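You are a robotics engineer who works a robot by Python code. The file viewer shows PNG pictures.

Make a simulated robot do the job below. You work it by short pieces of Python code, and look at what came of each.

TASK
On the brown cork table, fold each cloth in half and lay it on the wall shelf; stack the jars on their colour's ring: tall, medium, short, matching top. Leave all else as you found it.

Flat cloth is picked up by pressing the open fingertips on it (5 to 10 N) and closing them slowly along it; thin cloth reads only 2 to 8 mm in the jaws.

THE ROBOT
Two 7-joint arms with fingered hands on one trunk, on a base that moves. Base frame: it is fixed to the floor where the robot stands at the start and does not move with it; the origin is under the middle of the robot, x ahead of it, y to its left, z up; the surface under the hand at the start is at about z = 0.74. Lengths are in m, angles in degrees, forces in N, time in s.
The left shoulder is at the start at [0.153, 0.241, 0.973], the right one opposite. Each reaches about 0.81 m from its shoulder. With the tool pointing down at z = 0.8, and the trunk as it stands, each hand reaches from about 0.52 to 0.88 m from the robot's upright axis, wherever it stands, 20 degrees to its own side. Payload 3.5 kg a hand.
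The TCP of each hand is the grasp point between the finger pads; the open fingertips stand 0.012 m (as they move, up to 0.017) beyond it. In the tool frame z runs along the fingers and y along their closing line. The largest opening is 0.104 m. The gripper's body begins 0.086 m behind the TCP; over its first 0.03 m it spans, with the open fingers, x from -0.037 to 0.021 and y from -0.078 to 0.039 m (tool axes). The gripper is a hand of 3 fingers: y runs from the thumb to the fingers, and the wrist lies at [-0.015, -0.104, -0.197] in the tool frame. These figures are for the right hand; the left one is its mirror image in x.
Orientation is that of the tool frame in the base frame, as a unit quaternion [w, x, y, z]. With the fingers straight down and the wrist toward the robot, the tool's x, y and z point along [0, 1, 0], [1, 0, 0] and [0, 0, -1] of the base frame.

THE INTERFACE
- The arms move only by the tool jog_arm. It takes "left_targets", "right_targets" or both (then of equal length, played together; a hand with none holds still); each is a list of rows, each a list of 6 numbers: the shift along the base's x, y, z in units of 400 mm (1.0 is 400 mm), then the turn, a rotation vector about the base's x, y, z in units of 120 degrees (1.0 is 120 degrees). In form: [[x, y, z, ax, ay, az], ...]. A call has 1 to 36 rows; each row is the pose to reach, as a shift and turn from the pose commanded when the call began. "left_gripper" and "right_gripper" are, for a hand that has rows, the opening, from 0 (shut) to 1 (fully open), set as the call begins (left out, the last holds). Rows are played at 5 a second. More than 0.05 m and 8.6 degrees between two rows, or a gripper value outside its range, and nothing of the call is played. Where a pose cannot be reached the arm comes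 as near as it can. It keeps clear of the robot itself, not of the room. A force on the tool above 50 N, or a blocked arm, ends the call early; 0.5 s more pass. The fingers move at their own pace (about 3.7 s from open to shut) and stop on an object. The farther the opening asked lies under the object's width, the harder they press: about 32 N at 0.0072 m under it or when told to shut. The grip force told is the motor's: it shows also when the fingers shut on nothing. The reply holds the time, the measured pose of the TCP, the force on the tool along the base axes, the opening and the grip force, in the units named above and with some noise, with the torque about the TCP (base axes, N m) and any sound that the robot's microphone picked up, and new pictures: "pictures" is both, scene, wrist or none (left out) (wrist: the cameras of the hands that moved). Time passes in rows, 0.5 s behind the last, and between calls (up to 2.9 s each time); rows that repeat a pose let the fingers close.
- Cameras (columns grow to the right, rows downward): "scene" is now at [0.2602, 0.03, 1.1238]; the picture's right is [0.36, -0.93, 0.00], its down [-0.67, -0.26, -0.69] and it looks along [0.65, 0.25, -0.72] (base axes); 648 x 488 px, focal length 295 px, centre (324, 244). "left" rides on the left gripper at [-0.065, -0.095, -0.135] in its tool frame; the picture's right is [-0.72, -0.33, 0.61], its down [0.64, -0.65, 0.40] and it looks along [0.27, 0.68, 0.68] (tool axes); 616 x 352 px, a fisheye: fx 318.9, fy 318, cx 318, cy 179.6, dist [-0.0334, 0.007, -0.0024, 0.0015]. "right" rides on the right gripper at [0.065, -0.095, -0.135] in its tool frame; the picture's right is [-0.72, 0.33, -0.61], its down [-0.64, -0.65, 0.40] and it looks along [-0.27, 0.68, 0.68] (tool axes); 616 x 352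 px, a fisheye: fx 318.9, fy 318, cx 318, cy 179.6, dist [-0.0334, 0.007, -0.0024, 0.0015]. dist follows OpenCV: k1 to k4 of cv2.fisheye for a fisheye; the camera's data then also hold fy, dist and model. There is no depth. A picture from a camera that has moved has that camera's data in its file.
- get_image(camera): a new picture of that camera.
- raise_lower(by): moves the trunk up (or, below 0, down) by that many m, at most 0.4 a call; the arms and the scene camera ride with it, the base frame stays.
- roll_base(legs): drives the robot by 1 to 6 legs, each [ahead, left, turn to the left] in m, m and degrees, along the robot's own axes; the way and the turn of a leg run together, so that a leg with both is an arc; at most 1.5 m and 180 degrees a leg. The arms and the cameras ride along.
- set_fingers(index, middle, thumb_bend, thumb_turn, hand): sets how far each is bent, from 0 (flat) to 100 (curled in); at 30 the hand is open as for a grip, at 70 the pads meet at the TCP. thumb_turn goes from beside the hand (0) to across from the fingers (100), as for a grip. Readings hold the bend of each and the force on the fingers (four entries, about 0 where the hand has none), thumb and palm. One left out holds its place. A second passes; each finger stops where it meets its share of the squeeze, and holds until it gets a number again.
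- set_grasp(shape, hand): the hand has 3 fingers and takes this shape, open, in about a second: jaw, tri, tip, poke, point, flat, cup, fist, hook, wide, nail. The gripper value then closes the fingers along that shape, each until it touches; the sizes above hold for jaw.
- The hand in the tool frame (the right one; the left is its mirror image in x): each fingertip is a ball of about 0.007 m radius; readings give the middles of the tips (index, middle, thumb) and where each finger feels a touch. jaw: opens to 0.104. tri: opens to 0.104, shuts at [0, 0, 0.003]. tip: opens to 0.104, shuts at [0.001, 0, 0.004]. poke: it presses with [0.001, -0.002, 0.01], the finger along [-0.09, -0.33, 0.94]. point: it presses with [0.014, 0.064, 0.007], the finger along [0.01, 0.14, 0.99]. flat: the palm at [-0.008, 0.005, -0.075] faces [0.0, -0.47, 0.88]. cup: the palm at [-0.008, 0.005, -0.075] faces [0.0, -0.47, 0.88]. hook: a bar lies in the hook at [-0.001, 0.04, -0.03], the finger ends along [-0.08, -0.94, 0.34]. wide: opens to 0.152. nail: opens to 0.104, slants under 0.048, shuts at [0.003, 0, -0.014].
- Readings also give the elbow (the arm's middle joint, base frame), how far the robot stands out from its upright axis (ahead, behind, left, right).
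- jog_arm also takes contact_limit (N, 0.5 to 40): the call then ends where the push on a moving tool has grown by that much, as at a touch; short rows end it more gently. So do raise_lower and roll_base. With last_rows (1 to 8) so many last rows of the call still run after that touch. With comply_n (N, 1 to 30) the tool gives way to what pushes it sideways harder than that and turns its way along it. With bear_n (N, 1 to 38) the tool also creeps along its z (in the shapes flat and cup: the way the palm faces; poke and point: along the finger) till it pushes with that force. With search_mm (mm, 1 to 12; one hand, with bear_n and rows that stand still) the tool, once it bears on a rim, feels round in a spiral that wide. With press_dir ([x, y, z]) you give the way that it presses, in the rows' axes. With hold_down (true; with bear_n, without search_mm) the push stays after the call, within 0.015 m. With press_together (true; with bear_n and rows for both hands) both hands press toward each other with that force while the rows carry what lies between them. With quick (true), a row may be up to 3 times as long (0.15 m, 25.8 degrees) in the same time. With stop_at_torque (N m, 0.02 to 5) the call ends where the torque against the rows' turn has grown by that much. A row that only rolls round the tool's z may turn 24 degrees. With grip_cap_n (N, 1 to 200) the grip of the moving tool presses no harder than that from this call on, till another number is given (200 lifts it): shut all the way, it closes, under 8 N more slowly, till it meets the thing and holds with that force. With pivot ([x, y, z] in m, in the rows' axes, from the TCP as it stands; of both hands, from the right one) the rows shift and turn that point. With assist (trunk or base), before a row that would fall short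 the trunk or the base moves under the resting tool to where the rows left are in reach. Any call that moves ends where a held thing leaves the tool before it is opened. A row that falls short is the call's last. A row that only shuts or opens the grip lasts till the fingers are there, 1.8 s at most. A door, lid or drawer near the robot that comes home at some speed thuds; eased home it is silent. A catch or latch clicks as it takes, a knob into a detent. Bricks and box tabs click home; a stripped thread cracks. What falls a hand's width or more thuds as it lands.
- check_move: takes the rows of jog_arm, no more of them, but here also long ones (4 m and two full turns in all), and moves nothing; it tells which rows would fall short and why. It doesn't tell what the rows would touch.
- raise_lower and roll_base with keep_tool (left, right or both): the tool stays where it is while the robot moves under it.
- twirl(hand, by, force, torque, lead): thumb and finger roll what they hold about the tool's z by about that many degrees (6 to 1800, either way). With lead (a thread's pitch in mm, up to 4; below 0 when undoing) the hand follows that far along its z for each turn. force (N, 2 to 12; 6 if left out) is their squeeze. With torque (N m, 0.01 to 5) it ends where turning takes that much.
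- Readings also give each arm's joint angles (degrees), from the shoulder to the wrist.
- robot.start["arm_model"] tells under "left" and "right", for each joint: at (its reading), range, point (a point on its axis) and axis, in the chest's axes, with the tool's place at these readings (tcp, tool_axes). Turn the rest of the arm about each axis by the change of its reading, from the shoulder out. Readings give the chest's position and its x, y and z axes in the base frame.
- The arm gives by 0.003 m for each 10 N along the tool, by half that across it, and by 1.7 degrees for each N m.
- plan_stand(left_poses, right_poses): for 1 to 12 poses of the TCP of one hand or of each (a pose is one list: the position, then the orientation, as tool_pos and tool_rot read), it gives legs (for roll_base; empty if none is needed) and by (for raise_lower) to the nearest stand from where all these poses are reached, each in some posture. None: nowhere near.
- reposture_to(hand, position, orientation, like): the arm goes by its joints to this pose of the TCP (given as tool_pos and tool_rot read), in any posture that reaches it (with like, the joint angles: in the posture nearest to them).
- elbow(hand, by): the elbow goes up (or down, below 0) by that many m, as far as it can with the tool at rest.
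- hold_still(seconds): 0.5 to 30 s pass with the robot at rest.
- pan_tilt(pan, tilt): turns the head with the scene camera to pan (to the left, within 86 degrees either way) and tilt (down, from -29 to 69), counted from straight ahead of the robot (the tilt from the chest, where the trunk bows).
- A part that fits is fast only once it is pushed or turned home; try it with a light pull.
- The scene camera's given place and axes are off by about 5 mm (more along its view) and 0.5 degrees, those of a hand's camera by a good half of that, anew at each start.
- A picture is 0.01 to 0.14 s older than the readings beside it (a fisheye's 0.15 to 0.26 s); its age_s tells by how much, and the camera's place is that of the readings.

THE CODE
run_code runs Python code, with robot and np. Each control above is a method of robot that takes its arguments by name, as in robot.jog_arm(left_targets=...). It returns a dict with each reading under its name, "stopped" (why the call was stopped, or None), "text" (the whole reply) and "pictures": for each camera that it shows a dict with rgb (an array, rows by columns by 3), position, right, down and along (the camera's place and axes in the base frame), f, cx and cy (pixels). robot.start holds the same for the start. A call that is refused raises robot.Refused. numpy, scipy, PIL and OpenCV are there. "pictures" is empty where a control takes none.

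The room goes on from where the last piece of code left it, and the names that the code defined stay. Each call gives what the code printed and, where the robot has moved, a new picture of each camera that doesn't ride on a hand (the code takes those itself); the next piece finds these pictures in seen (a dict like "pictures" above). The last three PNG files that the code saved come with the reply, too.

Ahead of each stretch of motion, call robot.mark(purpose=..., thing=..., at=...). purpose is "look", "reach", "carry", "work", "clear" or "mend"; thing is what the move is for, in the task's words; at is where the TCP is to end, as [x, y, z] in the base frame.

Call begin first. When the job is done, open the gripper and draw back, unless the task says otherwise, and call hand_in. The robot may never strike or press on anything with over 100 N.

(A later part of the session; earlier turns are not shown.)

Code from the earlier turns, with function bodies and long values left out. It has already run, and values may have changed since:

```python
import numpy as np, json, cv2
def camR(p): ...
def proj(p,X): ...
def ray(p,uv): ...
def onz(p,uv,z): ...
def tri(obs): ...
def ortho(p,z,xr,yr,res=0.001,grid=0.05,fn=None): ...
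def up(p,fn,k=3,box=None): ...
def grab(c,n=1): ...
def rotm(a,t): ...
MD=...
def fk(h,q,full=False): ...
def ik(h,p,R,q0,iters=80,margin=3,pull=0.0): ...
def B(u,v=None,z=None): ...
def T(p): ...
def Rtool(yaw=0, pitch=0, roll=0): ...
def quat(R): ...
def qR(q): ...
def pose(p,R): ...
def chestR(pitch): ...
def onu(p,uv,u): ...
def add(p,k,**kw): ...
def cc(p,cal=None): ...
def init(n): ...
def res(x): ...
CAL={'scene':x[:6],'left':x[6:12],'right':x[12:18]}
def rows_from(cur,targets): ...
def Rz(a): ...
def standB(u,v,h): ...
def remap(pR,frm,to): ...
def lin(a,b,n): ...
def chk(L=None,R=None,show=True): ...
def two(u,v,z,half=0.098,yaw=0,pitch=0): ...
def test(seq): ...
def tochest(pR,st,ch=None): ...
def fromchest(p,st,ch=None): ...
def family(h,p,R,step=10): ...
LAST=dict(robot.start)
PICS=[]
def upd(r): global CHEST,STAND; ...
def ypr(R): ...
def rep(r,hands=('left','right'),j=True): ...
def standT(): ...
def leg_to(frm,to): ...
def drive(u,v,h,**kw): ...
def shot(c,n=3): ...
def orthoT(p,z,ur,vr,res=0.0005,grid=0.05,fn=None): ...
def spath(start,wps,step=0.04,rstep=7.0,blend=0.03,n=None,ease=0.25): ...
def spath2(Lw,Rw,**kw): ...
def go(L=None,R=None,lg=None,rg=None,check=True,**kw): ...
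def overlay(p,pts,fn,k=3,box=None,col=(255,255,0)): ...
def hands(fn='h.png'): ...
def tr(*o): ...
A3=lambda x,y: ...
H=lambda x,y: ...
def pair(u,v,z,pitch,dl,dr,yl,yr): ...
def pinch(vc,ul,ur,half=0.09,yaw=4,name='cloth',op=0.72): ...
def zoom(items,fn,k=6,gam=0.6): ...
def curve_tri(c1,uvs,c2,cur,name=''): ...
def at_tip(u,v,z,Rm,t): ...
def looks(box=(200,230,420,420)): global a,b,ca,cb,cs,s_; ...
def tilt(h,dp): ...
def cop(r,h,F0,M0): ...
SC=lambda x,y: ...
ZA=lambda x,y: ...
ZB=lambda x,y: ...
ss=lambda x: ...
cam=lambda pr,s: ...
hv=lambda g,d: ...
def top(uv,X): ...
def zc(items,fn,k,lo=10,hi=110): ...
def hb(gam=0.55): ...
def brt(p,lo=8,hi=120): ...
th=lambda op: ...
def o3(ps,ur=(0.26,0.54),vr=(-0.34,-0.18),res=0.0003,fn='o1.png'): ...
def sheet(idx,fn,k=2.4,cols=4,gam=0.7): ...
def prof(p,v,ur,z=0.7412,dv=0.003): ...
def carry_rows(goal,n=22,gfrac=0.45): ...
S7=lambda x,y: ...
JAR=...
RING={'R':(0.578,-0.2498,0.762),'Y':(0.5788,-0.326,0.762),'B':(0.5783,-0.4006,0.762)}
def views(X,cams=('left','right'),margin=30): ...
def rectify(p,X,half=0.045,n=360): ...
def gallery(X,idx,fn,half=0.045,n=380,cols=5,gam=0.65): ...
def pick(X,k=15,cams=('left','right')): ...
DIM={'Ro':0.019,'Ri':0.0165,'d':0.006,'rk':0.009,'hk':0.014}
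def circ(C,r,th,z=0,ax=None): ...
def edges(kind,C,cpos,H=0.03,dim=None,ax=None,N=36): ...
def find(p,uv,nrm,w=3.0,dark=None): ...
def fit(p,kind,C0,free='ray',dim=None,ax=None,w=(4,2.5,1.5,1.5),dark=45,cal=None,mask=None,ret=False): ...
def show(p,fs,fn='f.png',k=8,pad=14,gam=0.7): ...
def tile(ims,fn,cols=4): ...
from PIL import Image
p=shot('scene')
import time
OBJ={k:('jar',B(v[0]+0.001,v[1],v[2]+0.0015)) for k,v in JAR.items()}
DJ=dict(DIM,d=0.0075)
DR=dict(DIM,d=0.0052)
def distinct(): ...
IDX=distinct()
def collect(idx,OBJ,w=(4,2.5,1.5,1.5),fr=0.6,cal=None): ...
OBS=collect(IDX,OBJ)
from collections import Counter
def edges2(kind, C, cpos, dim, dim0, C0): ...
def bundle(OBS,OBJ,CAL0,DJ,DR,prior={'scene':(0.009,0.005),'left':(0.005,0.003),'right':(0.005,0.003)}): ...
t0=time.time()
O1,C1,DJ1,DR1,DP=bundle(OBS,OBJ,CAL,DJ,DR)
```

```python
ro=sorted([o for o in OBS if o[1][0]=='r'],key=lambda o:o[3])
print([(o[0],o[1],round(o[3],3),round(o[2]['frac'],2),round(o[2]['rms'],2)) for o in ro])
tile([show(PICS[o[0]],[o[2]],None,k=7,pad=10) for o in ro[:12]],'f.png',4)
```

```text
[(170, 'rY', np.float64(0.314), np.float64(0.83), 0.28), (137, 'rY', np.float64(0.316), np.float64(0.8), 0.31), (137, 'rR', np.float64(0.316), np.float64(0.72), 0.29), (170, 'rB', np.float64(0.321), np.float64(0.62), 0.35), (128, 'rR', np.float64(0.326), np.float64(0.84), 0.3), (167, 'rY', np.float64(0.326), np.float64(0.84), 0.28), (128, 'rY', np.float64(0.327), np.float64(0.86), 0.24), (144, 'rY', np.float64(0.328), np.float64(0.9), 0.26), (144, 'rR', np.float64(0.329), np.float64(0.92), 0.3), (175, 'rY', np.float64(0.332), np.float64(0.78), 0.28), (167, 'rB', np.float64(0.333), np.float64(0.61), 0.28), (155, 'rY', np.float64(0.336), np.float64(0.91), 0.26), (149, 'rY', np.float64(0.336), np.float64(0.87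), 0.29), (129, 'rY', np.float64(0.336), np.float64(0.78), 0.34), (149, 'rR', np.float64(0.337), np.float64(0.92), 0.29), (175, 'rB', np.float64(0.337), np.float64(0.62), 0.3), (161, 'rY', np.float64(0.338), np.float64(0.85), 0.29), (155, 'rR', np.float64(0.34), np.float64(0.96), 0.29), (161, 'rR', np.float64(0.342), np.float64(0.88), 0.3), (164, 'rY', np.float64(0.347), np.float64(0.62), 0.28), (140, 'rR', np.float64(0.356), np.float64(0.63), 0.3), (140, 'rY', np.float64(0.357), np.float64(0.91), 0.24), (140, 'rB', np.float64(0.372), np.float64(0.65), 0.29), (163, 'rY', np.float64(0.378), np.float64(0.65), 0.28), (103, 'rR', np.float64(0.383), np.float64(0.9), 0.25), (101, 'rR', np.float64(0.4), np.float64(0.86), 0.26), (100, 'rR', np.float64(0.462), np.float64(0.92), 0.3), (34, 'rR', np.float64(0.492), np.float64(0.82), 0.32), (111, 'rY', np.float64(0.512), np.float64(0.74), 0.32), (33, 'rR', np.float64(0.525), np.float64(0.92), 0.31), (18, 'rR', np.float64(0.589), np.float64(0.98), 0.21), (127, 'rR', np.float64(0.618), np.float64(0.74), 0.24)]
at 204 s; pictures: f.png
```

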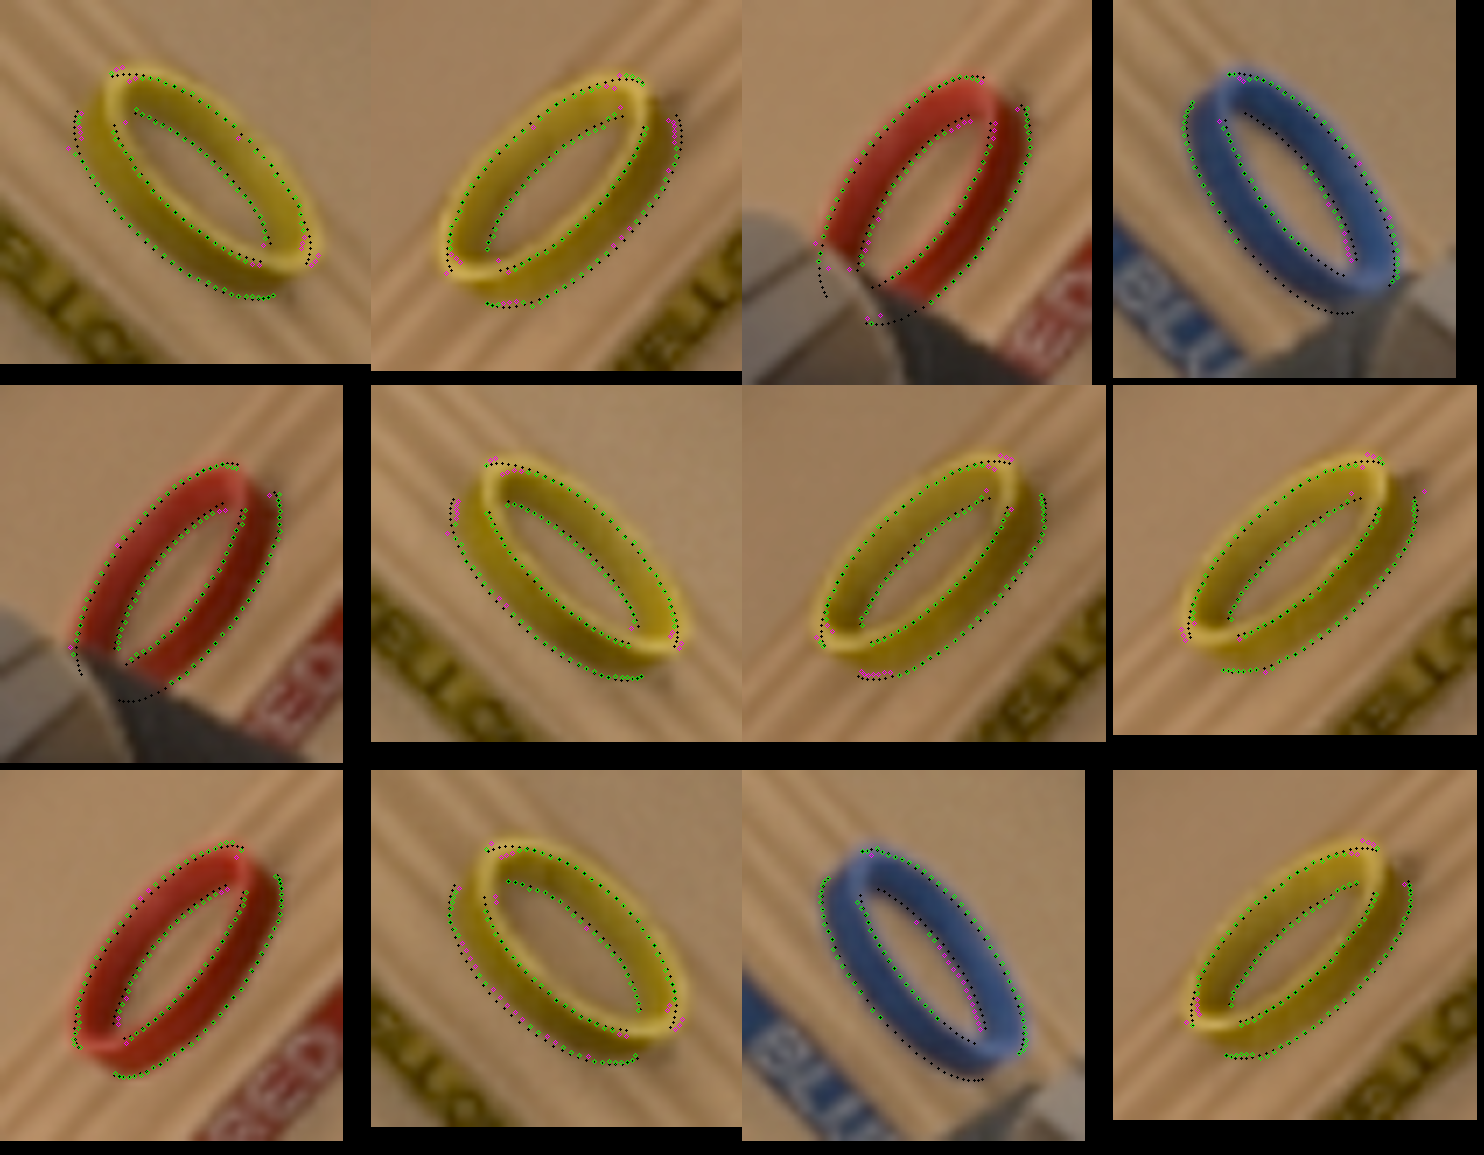

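```python
for k in('rR','rY','rB'): O1[k]=('ring',np.r_[O1[k][1][:2],0.758])
DJ=DJ1; DR=dict(DJ1)
for rnd in range(3):
    OBS=collect(IDX,O1,w=(2.5,1.5,1.2,1.2),cal=C1,fr=0.62); print(len(OBS))
    O1,C1,DJ,DR,DP=bundle(OBS,O1,C1,DJ,DR)
ro=sorted([o for o in OBS if o[1][0]=='r'],key=lambda o:o[3])
jo=sorted([o for o in OBS if o[1][0]!='r'],key=lambda o:o[3])
tile([show(PICS[o[0]],[o[2]],None,k=7,pad=10) for o in ro[:8]],'f.png',4)
print([(o[0],o[1],round(o[3],3)) for o in jo[:8]])
tile([show(PICS[o[0]],[o[2]],None,k=5,pad=10) for o in jo[:8]],'g.png',4)
```

```text
138
rms 0.2908673139108056 dims [19.2  16.2   7.16 18.85 16.13  7.32]
Rt [ 0.5471 -0.1289  0.7972] [0.6 1.1 1.2]
Rm [0.8534 0.3007 0.7791] [0.9 1.2 1.3]
Rs [0.744  0.2542 0.7688] [0.8 1.1 1.2]
Yt [ 0.6411 -0.0349  0.7968] [0.6 1.1 1.2]
Ym [0.613  0.1548 0.7826] [0.7 1.1 1.2]
Ys [0.6508 0.0794 0.7688] [0.7 1.1 1.2]
Bt [0.6054 0.2653 0.7968] [0.7 1.1 1.2]
Bm [ 0.6498 -0.1074  0.7829] [0.6 1.1 1.2]
Bs [0.5432 0.0752 0.7693] [0.6 1.1 1.2]
rR [ 0.5767 -0.25    0.7618] [0.8 1.1 2.4]
rY [ 0.5775 -0.3259  0.7563] [0.7 1.1 1.2]
rB [ 0.5787 -0.403   0.758 ] [20. 20. 20.]
scene [-0.0007  0.0076 -0.0024  0.0014 -0.005  -0.0059] [0.001  0.001  0.0005 0.0011 0.0011 0.0009]
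left [-0.     -0.0007 -0.005   0.0037  0.0034 -0.0007] [0.0009 0.0009 0.0005 0.001  0.001  0.0009]
right [-0.0011 -0.0004 -0.0017 -0.0024  0.003   0.0036] [0.0007 0.0008 0.0005 0.0011 0.001  0.0008]
pic shifts rms mm [0.27 0.24 0.42] max 1.06
140
rms 0.2851672934551777 dims [19.2  16.19  7.15 18.78 16.23  7.41]
Rt [ 0.547  -0.1287  0.797 ] [0.6 1.1 1.2]
Rm [0.8537 0.3011 0.7786] [0.8 1.2 1.3]
Rs [0.7439 0.2544 0.7687] [0.7 1.1 1.2]
Yt [ 0.641  -0.0346  0.7966] [0.6 1.1 1.2]
Ym [0.6131 0.155  0.7823] [0.7 1.1 1.2]
Ys [0.6508 0.0796 0.7683] [0.7 1.1 1.2]
Bt [0.6053 0.2655 0.7965] [0.7 1.1 1.2]
Bm [ 0.6497 -0.1072  0.7827] [0.6 1.1 1.2]
Bs [0.5433 0.0753 0.769 ] [0.6 1.1 1.2]
rR [ 0.5775 -0.2506  0.7566] [0.7 1.1 1.3]
rY [ 0.5774 -0.3258  0.7561] [0.7 1.1 1.2]
rB [ 0.5787 -0.403   0.758 ] [20. 20. 20.]
scene [-0.0004  0.0071 -0.0026  0.0009 -0.0049 -0.0058] [0.001  0.0009 0.0005 0.0011 0.0011 0.0009]
left [-0.0003 -0.0003 -0.0048  0.0039  0.0038 -0.0006] [0.0009 0.0009 0.0005 0.001  0.001  0.0009]
right [-0.0016 -0.0002 -0.0017 -0.0026  0.0031  0.0038] [0.0007 0.0007 0.0005 0.0011 0.0009 0.0008]
pic shifts rms mm [0.27 0.25 0.43] max 1.06
140
rms 0.28410683596054737 dims [19.2  16.19  7.16 18.7  16.24  7.46]
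Rt [ 0.547  -0.1288  0.7971] [0.6 1.1 1.2]
Rm [0.8539 0.301  0.7786] [0.9 1.2 1.3]
Rs [0.744  0.2543 0.7687] [0.8 1.1 1.2]
Yt [ 0.641  -0.0347  0.7967] [0.6 1.1 1.2]
Ym [0.6131 0.1549 0.7824] [0.7 1.1 1.2]
Ys [0.6509 0.0795 0.7686] [0.7 1.1 1.2]
Bt [0.6054 0.2654 0.7967] [0.7 1.1 1.2]
Bm [ 0.6498 -0.1073  0.7828] [0.6 1.1 1.2]
Bs [0.5433 0.0753 0.769 ] [0.6 1.1 1.2]
rR [ 0.5766 -0.2501  0.7608] [0.8 1.1 2.4]
rY [ 0.5772 -0.3259  0.7564] [0.7 1.1 1.2]
rB [ 0.5787 -0.403   0.758 ] [20. 20. 20.]
scene [-0.0004  0.0065 -0.0026  0.0007 -0.005  -0.0059] [0.001  0.0009 0.0005 0.0011 0.0011 0.0009]
left [-0.0002 -0.0005 -0.0052  0.0037  0.0035 -0.0005] [0.0008 0.0008 0.0005 0.001  0.001  0.0009]
right [-0.0014 -0.0004 -0.0017 -0.0025  0.0031  0.0037] [0.0007 0.0007 0.0005 0.0011 0.0009 0.0008]
pic shifts rms mm [0.26 0.23 0.43] max 1.09
[(36, 'Rt', np.float64(0.278)), (103, 'Rt', np.float64(0.279)), (48, 'Rt', np.float64(0.285)), (66, 'Rt', np.float64(0.286)), (42, 'Rt', np.float64(0.29)), (51, 'Rt', np.float64(0.291)), (101, 'Rt', np.float64(0.296)), (87, 'Rt', np.float64(0.297))]
at 204 s; pictures: f.png, g.png
```

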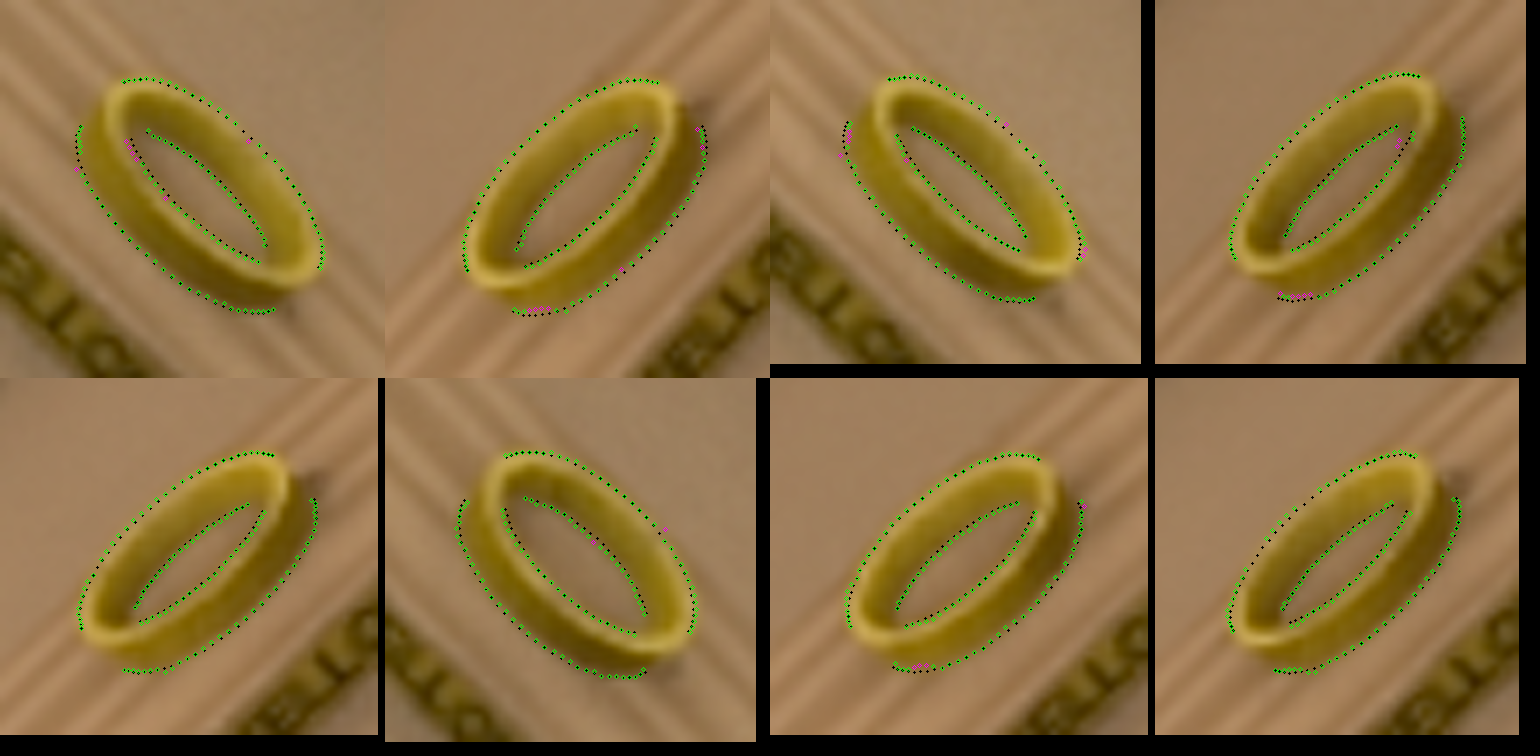

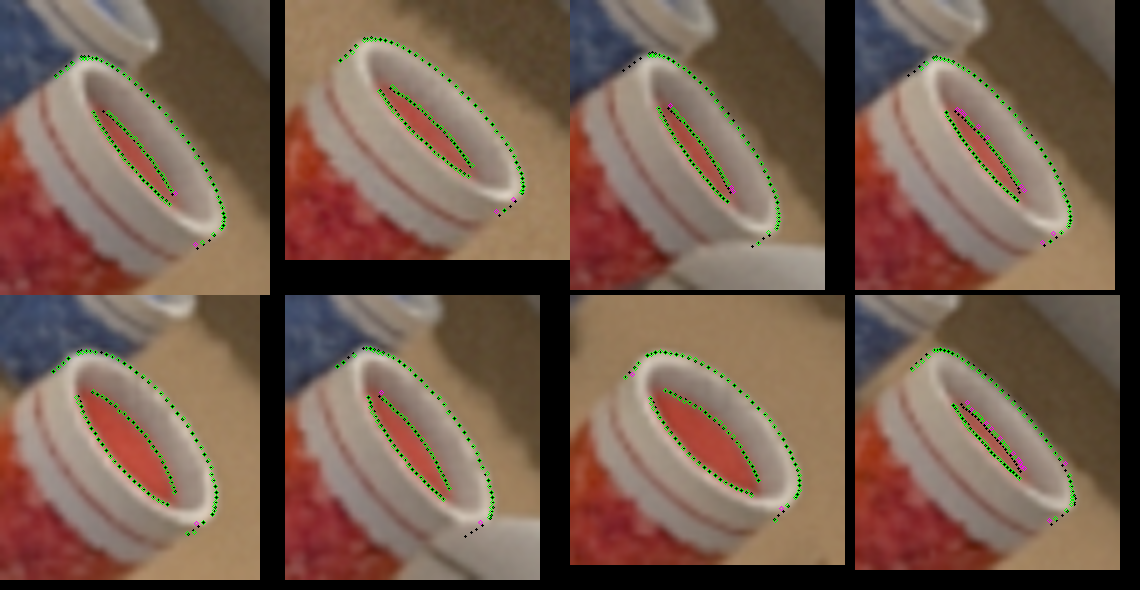

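```python
DJ=dict(DJ,Ro=0.0192,Ri=0.0162,d=0.0071); DR=dict(DJ,Ro=0.019,d=0.0072)
O1['rR']=('ring',B(0.5774,-0.2508,0.7565)); O1['rY']=('ring',B(0.5774,-0.3258,0.7565)); O1['rB']=('ring',B(0.5774,-0.4008,0.7565))
def collect(idx,OBJ,w=(4,2.5,1.5,1.5),fr=0.6,cal=None,dark=30):
    obs=[]
    for i in idx:
        p=PICS[i]; c=cc(p,cal); h,w_=p['rgb'].shape[:2]
        for k,(kind,C) in OBJ.items():
            uv=proj(c,C); D=np.linalg.norm(C-c['position'])
            if not(15<uv[0]<w_-15 and 15<uv[1]<h-15) or D>0.66: continue
            if (C-c['position'])@c['along']<0.3*D: continue
            try: f=fit(p,kind,C,dim=DJ if kind=='jar' else DR,w=w,cal=cal,dark=dark)
            except Exception as e: f=None
            if f and f['frac']>(fr if kind=='jar' else 0.45): obs.append((i,k,f,D))
    return obs
OBS=collect(IDX,O1,w=(2,1.5,1.2,1.2),cal=C1); print(len(OBS),Counter(o[1] for o in OBS))
O2,C2,DJ2,DR2,DP=bundle(OBS,O1,C1,DJ,DR)
CALold=CAL; CAL=C2
gallery((0.546,-0.035,0.753),pick((0.546,-0.035,0.753),10),'f.png',half=0.03)
gallery((0.547,-0.129,0.765),pick((0.547,-0.129,0.745),10),'g.png',half=0.04)
```

```text
180 Counter({'Rt': 30, 'Bm': 26, 'Yt': 22, 'rY': 21, 'rR': 17, 'Ym': 12, 'Bs': 11, 'rB': 11, 'Bt': 10, 'Ys': 10, 'Rs': 6, 'Rm': 4})
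rms 0.337813282731391 dims [19.19 16.17  7.16 18.8  16.16  6.73]
Rt [ 0.5469 -0.1285  0.7973] [0.6 0.9 1.1]
Rm [0.852  0.3    0.7804] [0.8 1.  1.2]
Rs [0.7439 0.2543 0.7687] [0.7 0.9 1.1]
Yt [ 0.641  -0.0345  0.7967] [0.6 0.9 1.1]
Ym [0.613  0.1551 0.7826] [0.6 0.9 1.1]
Ys [0.6507 0.0798 0.7688] [0.6 0.9 1.1]
Bt [0.6053 0.2656 0.7968] [0.6 0.9 1.1]
Bm [ 0.6496 -0.1071  0.783 ] [0.6 0.9 1.1]
Bs [0.5434 0.0755 0.7691] [0.6 0.9 1.1]
rR [ 0.5775 -0.2506  0.7553] [0.6 0.9 1.1]
rY [ 0.5769 -0.3256  0.7561] [0.6 0.9 1.1]
rB [ 0.5776 -0.4009  0.755 ] [0.6 0.9 1.1]
scene [ 0.0008  0.005  -0.0029 -0.0003 -0.0056 -0.0059] [0.0009 0.0007 0.0004 0.001  0.001  0.0008]
left [-0.0007 -0.0025 -0.0051  0.0029  0.0039 -0.0005] [0.0007 0.0007 0.0004 0.0009 0.0009 0.0008]
right [-0.0007 -0.0005 -0.0012 -0.0026  0.0025  0.0038] [0.0006 0.0006 0.0004 0.001  0.0008 0.0007]
pic shifts rms mm [0.36 0.26 0.44] max 1.32
at 204 s; pictures: f.png, g.png
```

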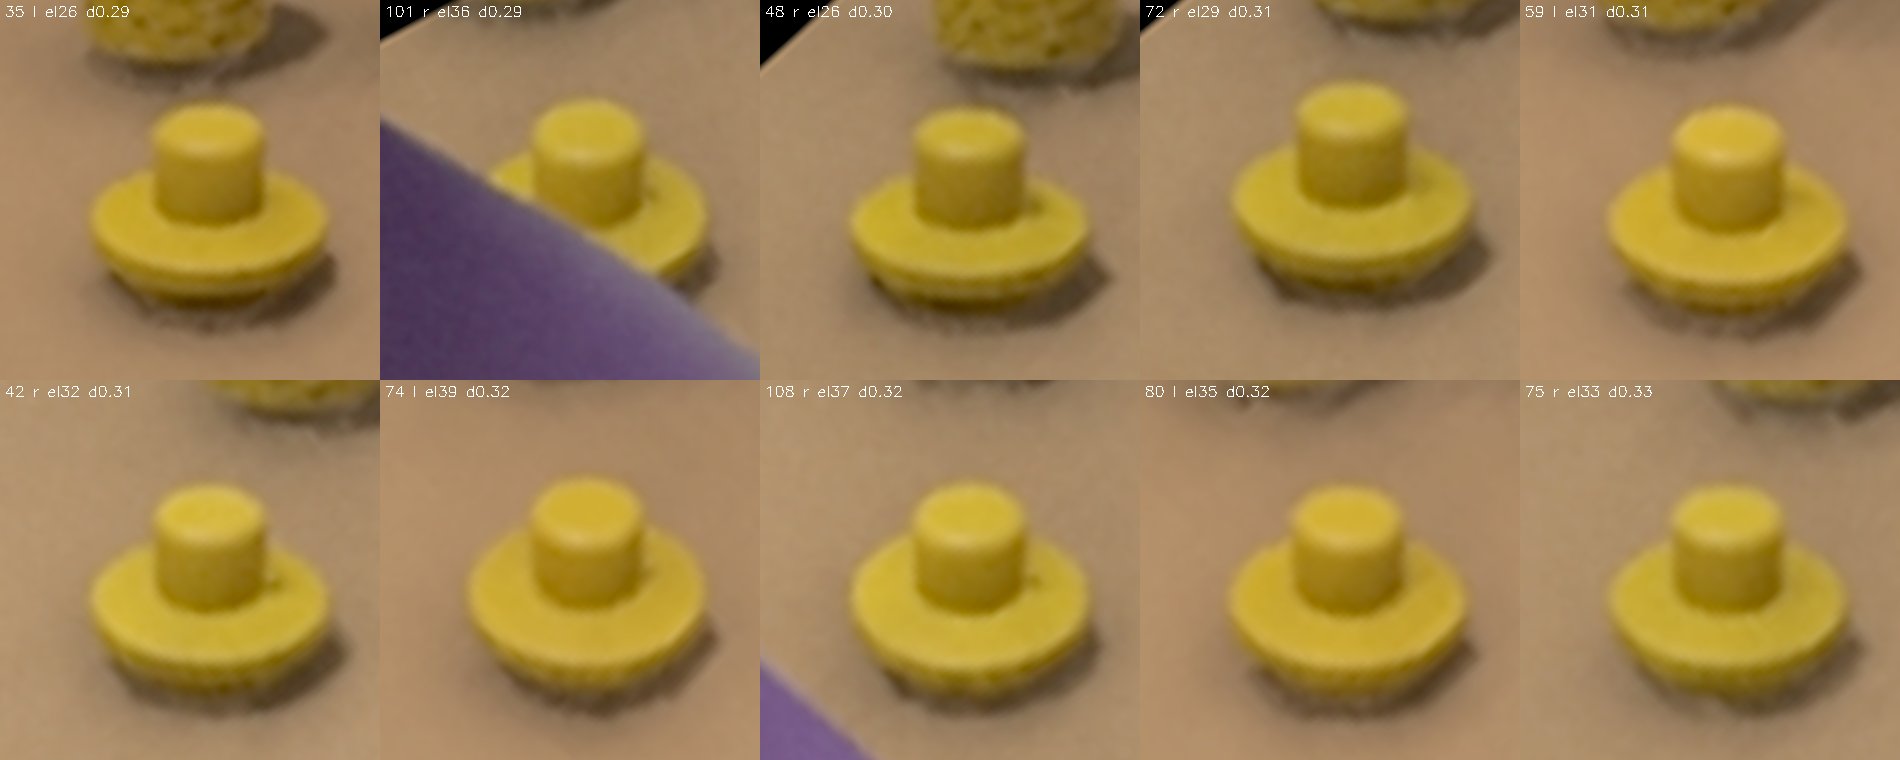

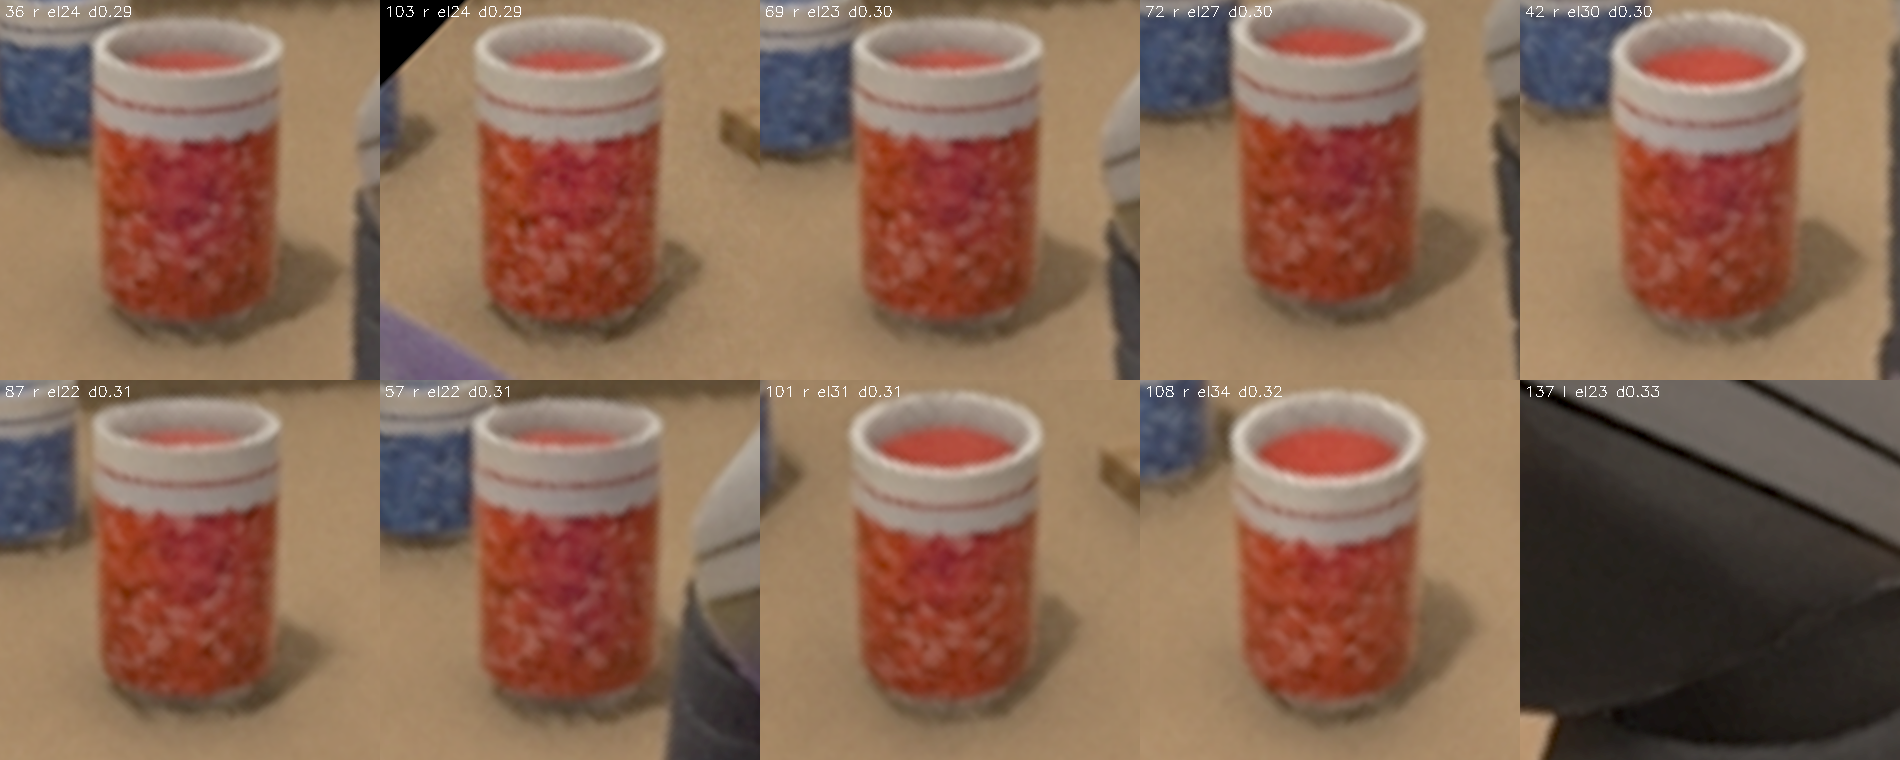

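```python
POS={k:T(v[1]) for k,v in O2.items()}
for k in POS:
    POS[k][2]={'t':0.7967,'m':0.7827,'s':0.7687}[k[1]] if k[0]!='r' else 0.7562
POS['Rm'][:2]=(0.8535,0.3008)
POS.update({'Rk':np.array([0.68,0.26,0.764]),'Yk':np.array([0.5465,-0.037,0.764]),'Bk':np.array([0.545,0.19,0.764])})
print(LAST['left_joint angles'],LAST['right_joint angles']); print(MD['left']['rng'])
def best(h,pr,st):
    s=family(h,*tochest(pr,st),step=10)
    s=[x for x in s if True]
    return max(s,key=lambda x:x[2]) if s else None
need=[('Rm',0.765,12),('Rs',0.757,0),('Rk',0.757,0),('Bt',0.78,0),('Bk',0.757,0),('Bs',0.757,0),('Yk',0.757,0),('Rt',0.78,0),('Bm',0.765,0),('rR',0.79,0),('rB',0.79,0),('rB',0.91,0),('rR',0.91,0)]
t0=time.time()
for stT in [(0.03,-0.08,-20),(0.03,-0.12,-10),(0.03,-0.15,0),(0.03,-0.2,0),(0.0,-0.12,-15),(0.03,-0.16,-10.4)]:
    st=standB(*stT); print(stT)
    for k,z,pt in need:
        row=[]
        for yaw in(-60,-45,-30,-15,0,15,30):
            b=best('left',(B(POS[k][0],POS[k][1],z),Rtool(yaw,pt,0)),st); row.append('%3.0f'%b[2] if b else '  -')
        print('   ',k,z,' '.join(row))
print(time.time()-t0)
```

```text
[137.5, -0.1, -83.7, 59.1, 65.2, -82.8, 55.5] [133.1, 33.6, -80.1, 74.6, -103.2, 70.5, -150.7]
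[[ -66.  170.]
 [ -23.  147.]
 [-147.  147.]
 [   2.  144.]
 [-164.  164.]
 [-115.  115.]
 [-172.  172.]]
(0.03, -0.08, -20)
    Rm 0.765   -   -  40  59  69  64  56
    Rs 0.757  45  55  57  50  45  42  41
    Rk 0.757  51  48  42  35  30  27  26
    Bt 0.78  38  34  27  21  16  12  10
    Bk 0.757  18  12   5   -   -   -   -
    Bs 0.757   5   -   -   -   -   -   -
    Yk 0.757   4   -   -   -   -   0   5
    Rt 0.78  10   7   6   7  10  15  21
    Bm 0.765  31  27  24  23  25  29  23
    rR 0.79  33  31  31  34  30  25  21
    rB 0.79  25  22  18  12   6   -   -
    rB 0.91  23  20  16  11   4   -   -
    rR 0.91  39  37  31  25  22  20  18
(0.03, -0.12, -10)
    Rm 0.765   -   -   -  41  55  61  59
    Rs 0.757  45  51  58  59  55  51  42
    Rk 0.757  47  53  51  44  39  35  34
    Bt 0.78  50  42  35  28  23  19  18
    Bk 0.757  25  18  12   7   2   -   -
    Bs 0.757  13   7   2   -   -   -   -
    Yk 0.757  12   7   3   2   3   6  11
    Rt 0.78  17  13  12  12  15  19  25
    Bm 0.765  40  34  31  30  32  32  28
    rR 0.79  39  37  36  32  26  21  16
    rB 0.79  15  13   9   3   -   -   -
    rB 0.91  13  11   7   2   -   -   -
    rR 0.91  42  41  34  28  24  22  15
(0.03, -0.15, 0)
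    Rm 0.765   -   -   -   -  30  41  41
    Rs 0.757  11  45  59  61  60  53  49
    Rk 0.757  46  50  58  54  49  45  44
    Bt 0.78  47  51  43  36  31  28  27
    Bk 0.757  33  26  20  14  10   8   8
    Bs 0.757  22  16  10   7   5   5   8
    Yk 0.757  21  16  12  10  11  14  18
    Rt 0.78  26  22  20  20  22  26  26
    Bm 0.765  51  45  41  40  38  34  30
    rR 0.79  34  32  28  24  19  13   8
    rB 0.79   3   1   -   -   -   -   -
    rB 0.91   1   -   -   -   -   -   -
    rR 0.91  32  31  28  24  19  13   8
(0.03, -0.2, 0)
    Rm 0.765   -   -   -   -   -  22  27
    Rs 0.757   -  22  47  58  59  57  49
    Rk 0.757  41  48  55  58  56  51  46
    Bt 0.78  44  48  52  44  38  34  32
    Bk 0.757  41  33  27  20  16  12  11
    Bs 0.757  26  19  13   9   6   5   6
    Yk 0.757  20  15  10   8   7   9  13
    Rt 0.78  22  18  15  14  15  19  24
    Bm 0.765  48  42  37  35  36  36  29
    rR 0.79  41  37  36  33  28  21  16
    rB 0.79  14  12   9   4   -   -   -
    rB 0.91  13  11   8   3   -   -   -
    rR 0.91  41  40  36  32  28  22  17
(0.0, -0.12, -15)
    Rm 0.765   -   -   -  21  45  53  54
    Rs 0.757  37  50  58  60  57  52  46
    Rk 0.757  43  53  57  49  44  40  39
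    Bt 0.78  49  47  40  33  28  24  22
    Bk 0.757  30  23  17  11   6   4   3
    Bs 0.757  17  11   5   1   -   -   1
    Yk 0.757  14   9   5   3   4   6  11
    Rt 0.78  18  14  12  12  14  18  23
    Bm 0.765  42  36  33  31  33  29  26
    rR 0.79  39  36  36  37  33  26  21
    rB 0.79  23  21  17  12   6   -   -
    rB 0.91  21  19  16  11   4   -   -
    rR 0.91  44  38  35  31  27  22  18
(0.03, -0.16, -10.4)
    Rm 0.765   -   -   -  20  45  54  57
    Rs 0.757  36  49  57  60  58  54  47
    Rk 0.757  45  51  58  50  44  40  38
    Bt 0.78  48  48  41  34  29  24  22
    Bk 0.757  31  24  18  12   7   3   2
    Bs 0.757  16  10   4   -   -   -   -
    Yk 0.757  11   5   1   -   -   1   5
    Rt 0.78  13   9   7   7   9  12  18
    Bm 0.765  37  31  28  26  27  30  25
    rR 0.79  33  30  29  30  33  26  21
    rB 0.79  24  22  18  13   7   1   -
    rB 0.91  23  21  17  12   6   -   -
    rR 0.91  39  36  33  29  25  22  17
11.227208852767944
at 204 s; pictures: none, as the robot has not moved
```

```python
def mg(h,k,z,yaw,pt,st):
    b=best(h,(B(POS[k][0],POS[k][1],z),Rtool(yaw,pt,0)),st); return b[2] if b else -9
res=[]
t0=time.time()
for u in(-0.09,-0.06,-0.03,0.0,0.025):
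  for v in(-0.24,-0.18,-0.12,-0.06,0.0):
    for hd in(-30,-20,-10,0):
        st=standB(u,v,hd)
        a=[mg('left','rB',0.80,-35,0,st),mg('left','Bs',0.757,-25,0,st),mg('left','Yk',0.757,-35,0,st),mg('left','Bt',0.80,0,0,st),mg('left','Rm',0.765,0,12,st),mg('left','rR',0.80,-30,0,st),mg('left','Rt',0.78,-30,0,st)]
        res.append(((u,v,hd),np.round(a)))
print(time.time()-t0)
print('all'); [print(r) for r in sorted(res,key=lambda r:-r[1].min())[:8]]
print('blue, yellow'); [print(r) for r in sorted(res,key=lambda r:-r[1][:4].min())[:10]]
print('red'); [print(r) for r in sorted(res,key=lambda r:-r[1][4:].min())[:8]];
```

```text
14.068417310714722
all
((-0.09, 0.0, -30), array([14., 13., 20., 31., 26., 44., 29.]))
((-0.06, -0.06, -20), array([12., 12., 18., 32., 21., 43., 26.]))
((-0.03, -0.12, -20), array([28.,  8.,  9., 33., 26., 35., 13.]))
((-0.06, -0.06, -30), array([34.,  7., 10., 31., 32., 39., 15.]))
((0.0, -0.12, -10), array([10.,  7., 11., 29., 38., 38., 18.]))
((-0.06, 0.0, -30), array([19.,  6., 13., 24., 49., 44., 23.]))
((-0.03, -0.06, -20), array([14.,  5., 11., 25., 47., 44., 20.]))
((0.025, -0.18, -10), array([22.,  5.,  4., 33., 34., 27.,  6.]))
blue, yellow
((-0.09, -0.24, -10), array([31., 36., 32., 57., -9., 46., 30.]))
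((-0.09, -0.24, -20), array([49., 33., 26., 49., -9., 34., 21.]))
((-0.06, -0.24, -10), array([32., 29., 25., 51., -9., 38., 22.]))
((-0.09, -0.24, -30), array([40., 33., 23., 37., -9., 24., 15.]))
((-0.09, -0.18, -20), array([38., 26., 23., 48., -9., 40., 22.]))
((-0.09, -0.12, -20), array([25., 21., 22., 47., -9., 47., 26.]))
((-0.06, -0.18, -10), array([20., 23., 23., 52., -9., 46., 25.]))
((-0.06, -0.24, -20), array([46., 26., 19., 43., -9., 26., 14.]))
((-0.09, -0.18, -30), array([48., 24., 18., 38., -9., 29., 15.]))
((-0.09, -0.18, -10), array([18., 31., 31., 56., -9., 47., 32.]))
red
((-0.06, 0.0, -20), array([-9., 13., 23., 26., 40., 32., 34.]))
((-0.03, 0.0, -20), array([-9.,  6., 16., 20., 57., 32., 29.]))
((-0.09, 0.0, -30), array([14., 13., 20., 31., 26., 44., 29.]))
((-0.03, -0.06, -10), array([-9., 13., 21., 29., 31., 26., 32.]))
((0.0, -0.06, -10), array([-9.,  6., 15., 22., 52., 27., 26.]))
((-0.06, 0.0, -30), array([19.,  6., 13., 24., 49., 44., 23.]))
((0.0, 0.0, -20), array([-9., -9., 10., 13., 69., 32., 23.]))
((0.025, -0.12, 0), array([-9., 10., 16., 29., 36., 23., 24.]))
at 204 s; pictures: none, as the robot has not moved
```

```python
DT=dict(Ro=0.019,rk=0.009,hk=0.015,Ri=0.0162,d=0.007)
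TOBS=[]
for k in('Bk','Rk','Yk'):
    X=POS[k]; ids=pick((X[0],X[1],0.755),12,cams=('left','right','scene'))
    gallery((X[0],X[1],0.755),ids[:10],k+'.png',half=0.04,n=300)
```

```text
at 204 s; pictures: Bk.png, Rk.png, Yk.png
```

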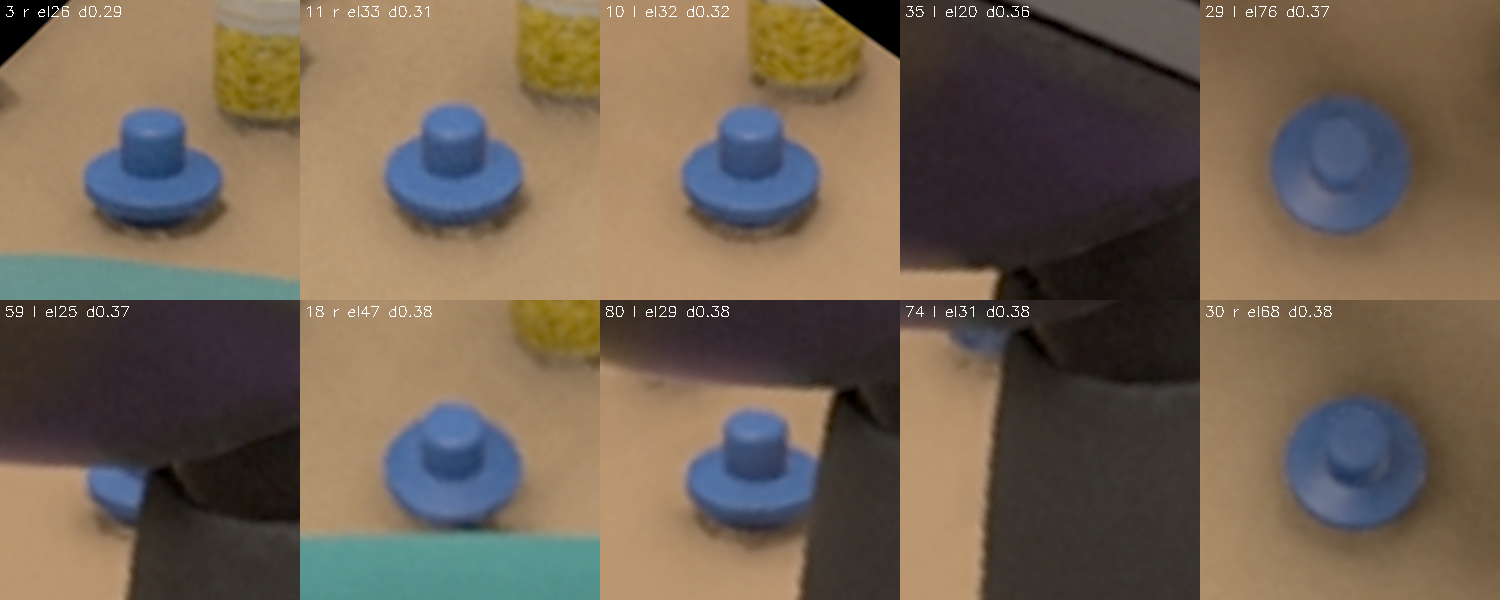

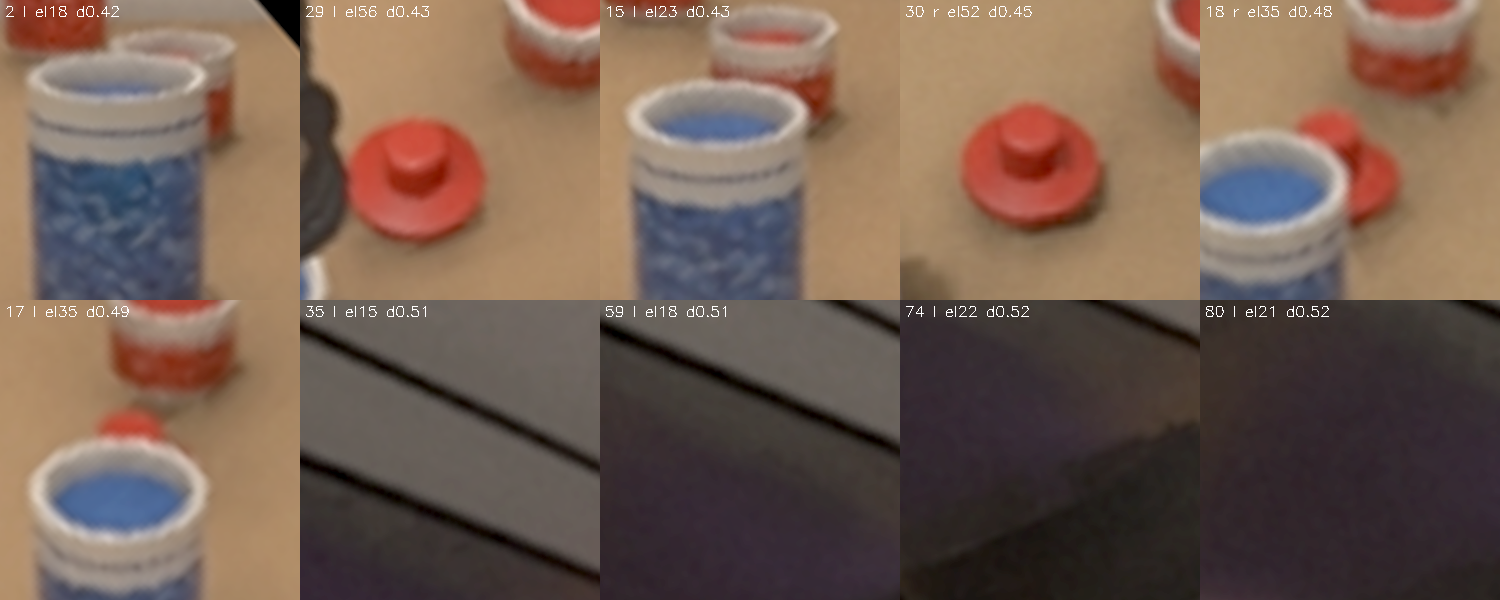

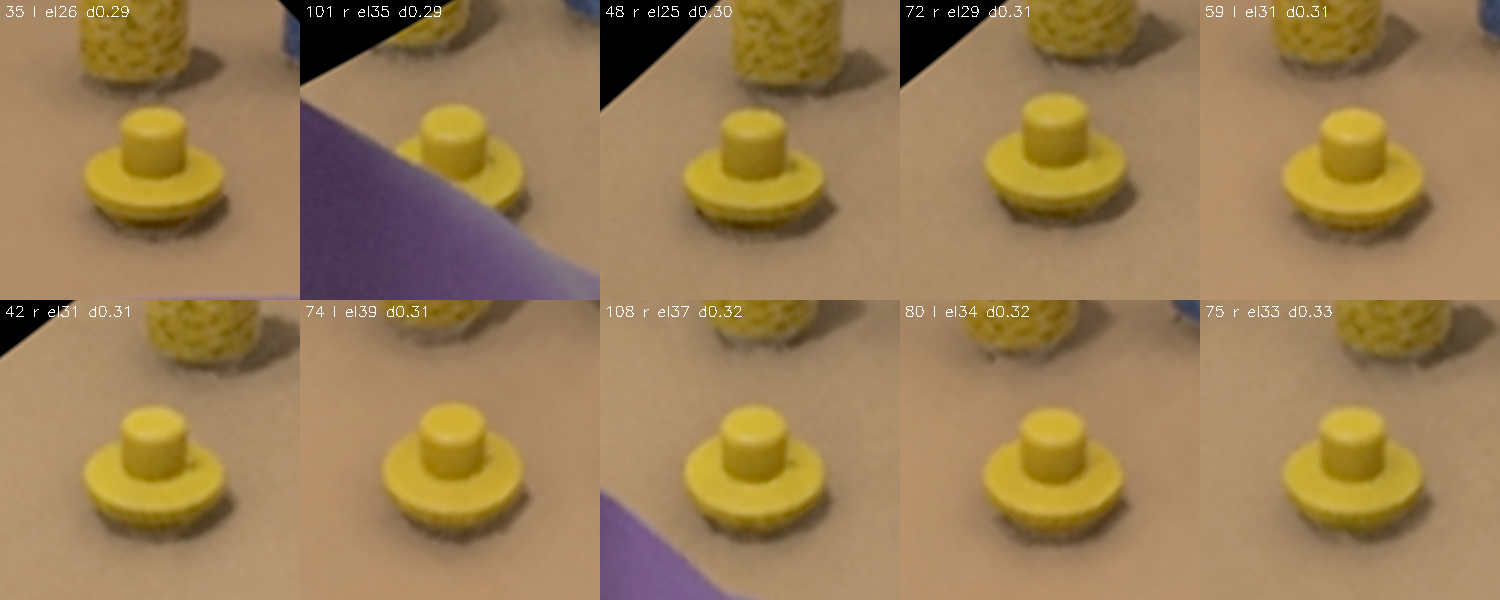

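```python
def grays(X,items,half=0.04,n=300):
    out=[]
    for i,(x,y) in items:
        c=cc(PICS[i]); d=B(*X)-c['position']; z=d/np.linalg.norm(d); ex=np.cross(z,[0,0,1.]); ex/=np.linalg.norm(ex); ey=np.cross(z,ex)
        P=B(*X)+(x/n-0.5)*2*half*ex+(y/n-0.5)*2*half*ey; d=P-c['position']; out.append((c['position'],d/np.linalg.norm(d)))
    return out
def meet(rs,z=None):
    A=sum(np.eye(3)-np.outer(d,d) for o,d in rs); b=sum((np.eye(3)-np.outer(d,d))@o for o,d in rs)
    if z is not None: A=A+np.diag([0,0,1e3]); b=b+np.array([0,0,1e3*z])
    P=np.linalg.solve(A,b); return np.round(T(P),4),np.round([1000*np.linalg.norm(np.cross(P-o,d)) for o,d in rs],1)
M={'Bk':([(3,(153,181)),(11,(154,174)),(10,(151,177)),(29,(140,165)),(18,(153,166)),(30,(156,162))],[(3,(153,123)),(11,(154,120)),(10,(151,122)),(29,(140,147)),(18,(153,125)),(30,(156,138))]),
   'Rk':([(29,(117,180)),(30,(131,165))],[(29,(116,143)),(30,(130,124))]),
   'Yk':([(35,(154,176)),(48,(154,178)),(72,(156,163)),(59,(153,176)),(74,(153,173)),(108,(154,174))],[(35,(154,121)),(48,(154,123)),(72,(155,109)),(59,(153,124)),(74,(152,122)),(108,(153,123))])}
for k,(a,b) in M.items():
    X=(POS[k][0],POS[k][1],0.755); print(k,meet(grays(X,a)),meet(grays(X,b))); print('   ',meet(grays(X,a),0.7475)[0],meet(grays(X,b),0.7635)[0])
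```

```text
Bk (array([0.5443, 0.1895, 0.7472]), array([1.1, 0.7, 0.6, 3.1, 1.5, 2. ])) (array([0.5445, 0.1896, 0.7641]), array([1. , 0.8, 0.3, 2.7, 0.8, 1.8]))
    [0.5441 0.1894 0.7475] [0.5449 0.1896 0.7635]
Rk (array([0.6788, 0.2685, 0.7388]), array([2.5, 2.5])) (array([0.679 , 0.2687, 0.7565]), array([2.3, 2.3]))
    [0.6742 0.2646 0.7475] [0.6751 0.2654 0.7635]
Yk (array([ 0.5459, -0.0381,  0.7481]), array([0.5, 0.9, 3. , 0.8, 0.5, 0.5])) (array([ 0.5477, -0.0379,  0.7635]), array([0.6, 1. , 2.9, 1. , 0.3, 0.4]))
    [ 0.5467 -0.0381  0.7475] [ 0.5477 -0.0379  0.7635]
at 204 s; pictures: none, as the robot has not moved
```

```python
POS['Bk']=np.array([0.5445,0.1895,0.7637]); POS['Rk']=np.array([0.675,0.265,0.7637]); POS['Yk']=np.array([0.547,-0.038,0.7637])
print({k:(np.round(T(v),3) if np.size(v)==3 else v) for k,v in LAST.items() if 'elbow' in k}, {k:v for k,v in LAST.items() if 'out' in k})
ST=standB(-0.06,-0.08,-23)
PARK=(B(0.40,-0.58,0.95),Rtool(-15,12,0))
def PP(k,z,yaw,pt=0): return (B(POS[k][0],POS[k][1],z),Rtool(yaw,pt,0))
YAW={'Bt':-5,'Bm':-20,'Bs':-35,'Bk':-25,'Yt':-20,'Ym':-15,'Ys':-15,'Yk':-35,'Rt':-30,'Rm':0,'Rs':0,'Rk':-5}
for k in YAW:
    b=best('left',PP(k,0.76,YAW[k],12 if k=='Rm' else 0),ST); print(k,b[0],np.round(b[1]),round(b[2]),np.round(T(fromchest(b[3],ST)),3))
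for k,z in(('rB',0.79),('rB',0.9),('rR',0.79),('rR',0.9)):
    b=best('left',PP(k,z,-30),ST); print(k,b[0],np.round(b[1]),round(b[2]),np.round(T(fromchest(b[3],ST)),3))
for s in family('right',*tochest(PARK,ST),step=20): print(s[0],np.round(s[1]),round(s[2]),np.round(T(fromchest(s[3],ST)),3))
r=test([(ST,(PP('Bt',0.85,-5),PARK),8),(ST,(PP('Bt',0.78,-5),PARK),1),(ST,(PP('rB',0.86,-30),PARK),6),(ST,(PP('rB',0.79,-30),PARK),1),(ST,(PP('Bm',0.84,-20),PARK),3),(ST,(PP('Bm',0.765,-20),PARK),1),(ST,(PP('rB',0.86,-30),PARK),3),(ST,(PP('Bs',0.83,-35),PARK),5),(ST,(PP('Bs',0.755,-35),PARK),1),(ST,(PP('Bk',0.755,-25),PARK),2),(ST,(PP('Rm',0.765,0,12),PARK),4)])
```

```text
{'left_elbow': array([ 0.48 , -0.121,  1.108]), 'right_elbow': array([ 0.352, -0.703,  1.076])} {'stands out': [0.79, 0.24, 0.29, 0.45], "right joints allow a turn about the tool's z of": [90.0, -10.0], "left joints allow a turn about the tool's z of": [70.0, -40.0]}
Bt 40 [ -2.  61.  46. 108.  60. -79.  13.] 36 [0.251 0.35  0.85 ]
Bm 90 [110.  51. -91. 103.  57. -68.  62.] 41 [0.455 0.203 0.969]
Bs 30 [ 24.  48.  21. 130.  59. -95.   8.] 14 [0.297 0.284 0.781]
Bk 30 [  3.  51.  46. 124.  65. -89.   1.] 20 [0.237 0.326 0.802]
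Yt 70 [  83.   61.  -57.  110. -127.   76. -132.] 34 [0.416 0.257 0.907]
Ym 40 [ 20.  60.  22. 116.  56. -84.  18.] 28 [0.299 0.322 0.832]
Ys 60 [ 53.  70. -23. 110.  56. -74.  35.] 34 [0.359 0.311 0.892]
Yk 40 [  47.   45.  -11.  130. -133.   97. -154.] 14 [0.365 0.231 0.789]
Rt 60 [  71.   43.  -44.  124. -138.   94. -131.] 20 [0.426 0.187 0.838]
Traceback (most recent call last):
  File "code120", line 8, in <module>
    b=best('left',PP(k,0.76,YAW[k],12 if k=='Rm' else 0),ST); print(k,b[0],np.round(b[1]),round(b[2]),np.round(T(fromchest(b[3],ST)),3))
                                                                      ~^^^
TypeError: 'NoneType' object is not subscriptable
at 204 s; pictures: none, as the robot has not moved
```

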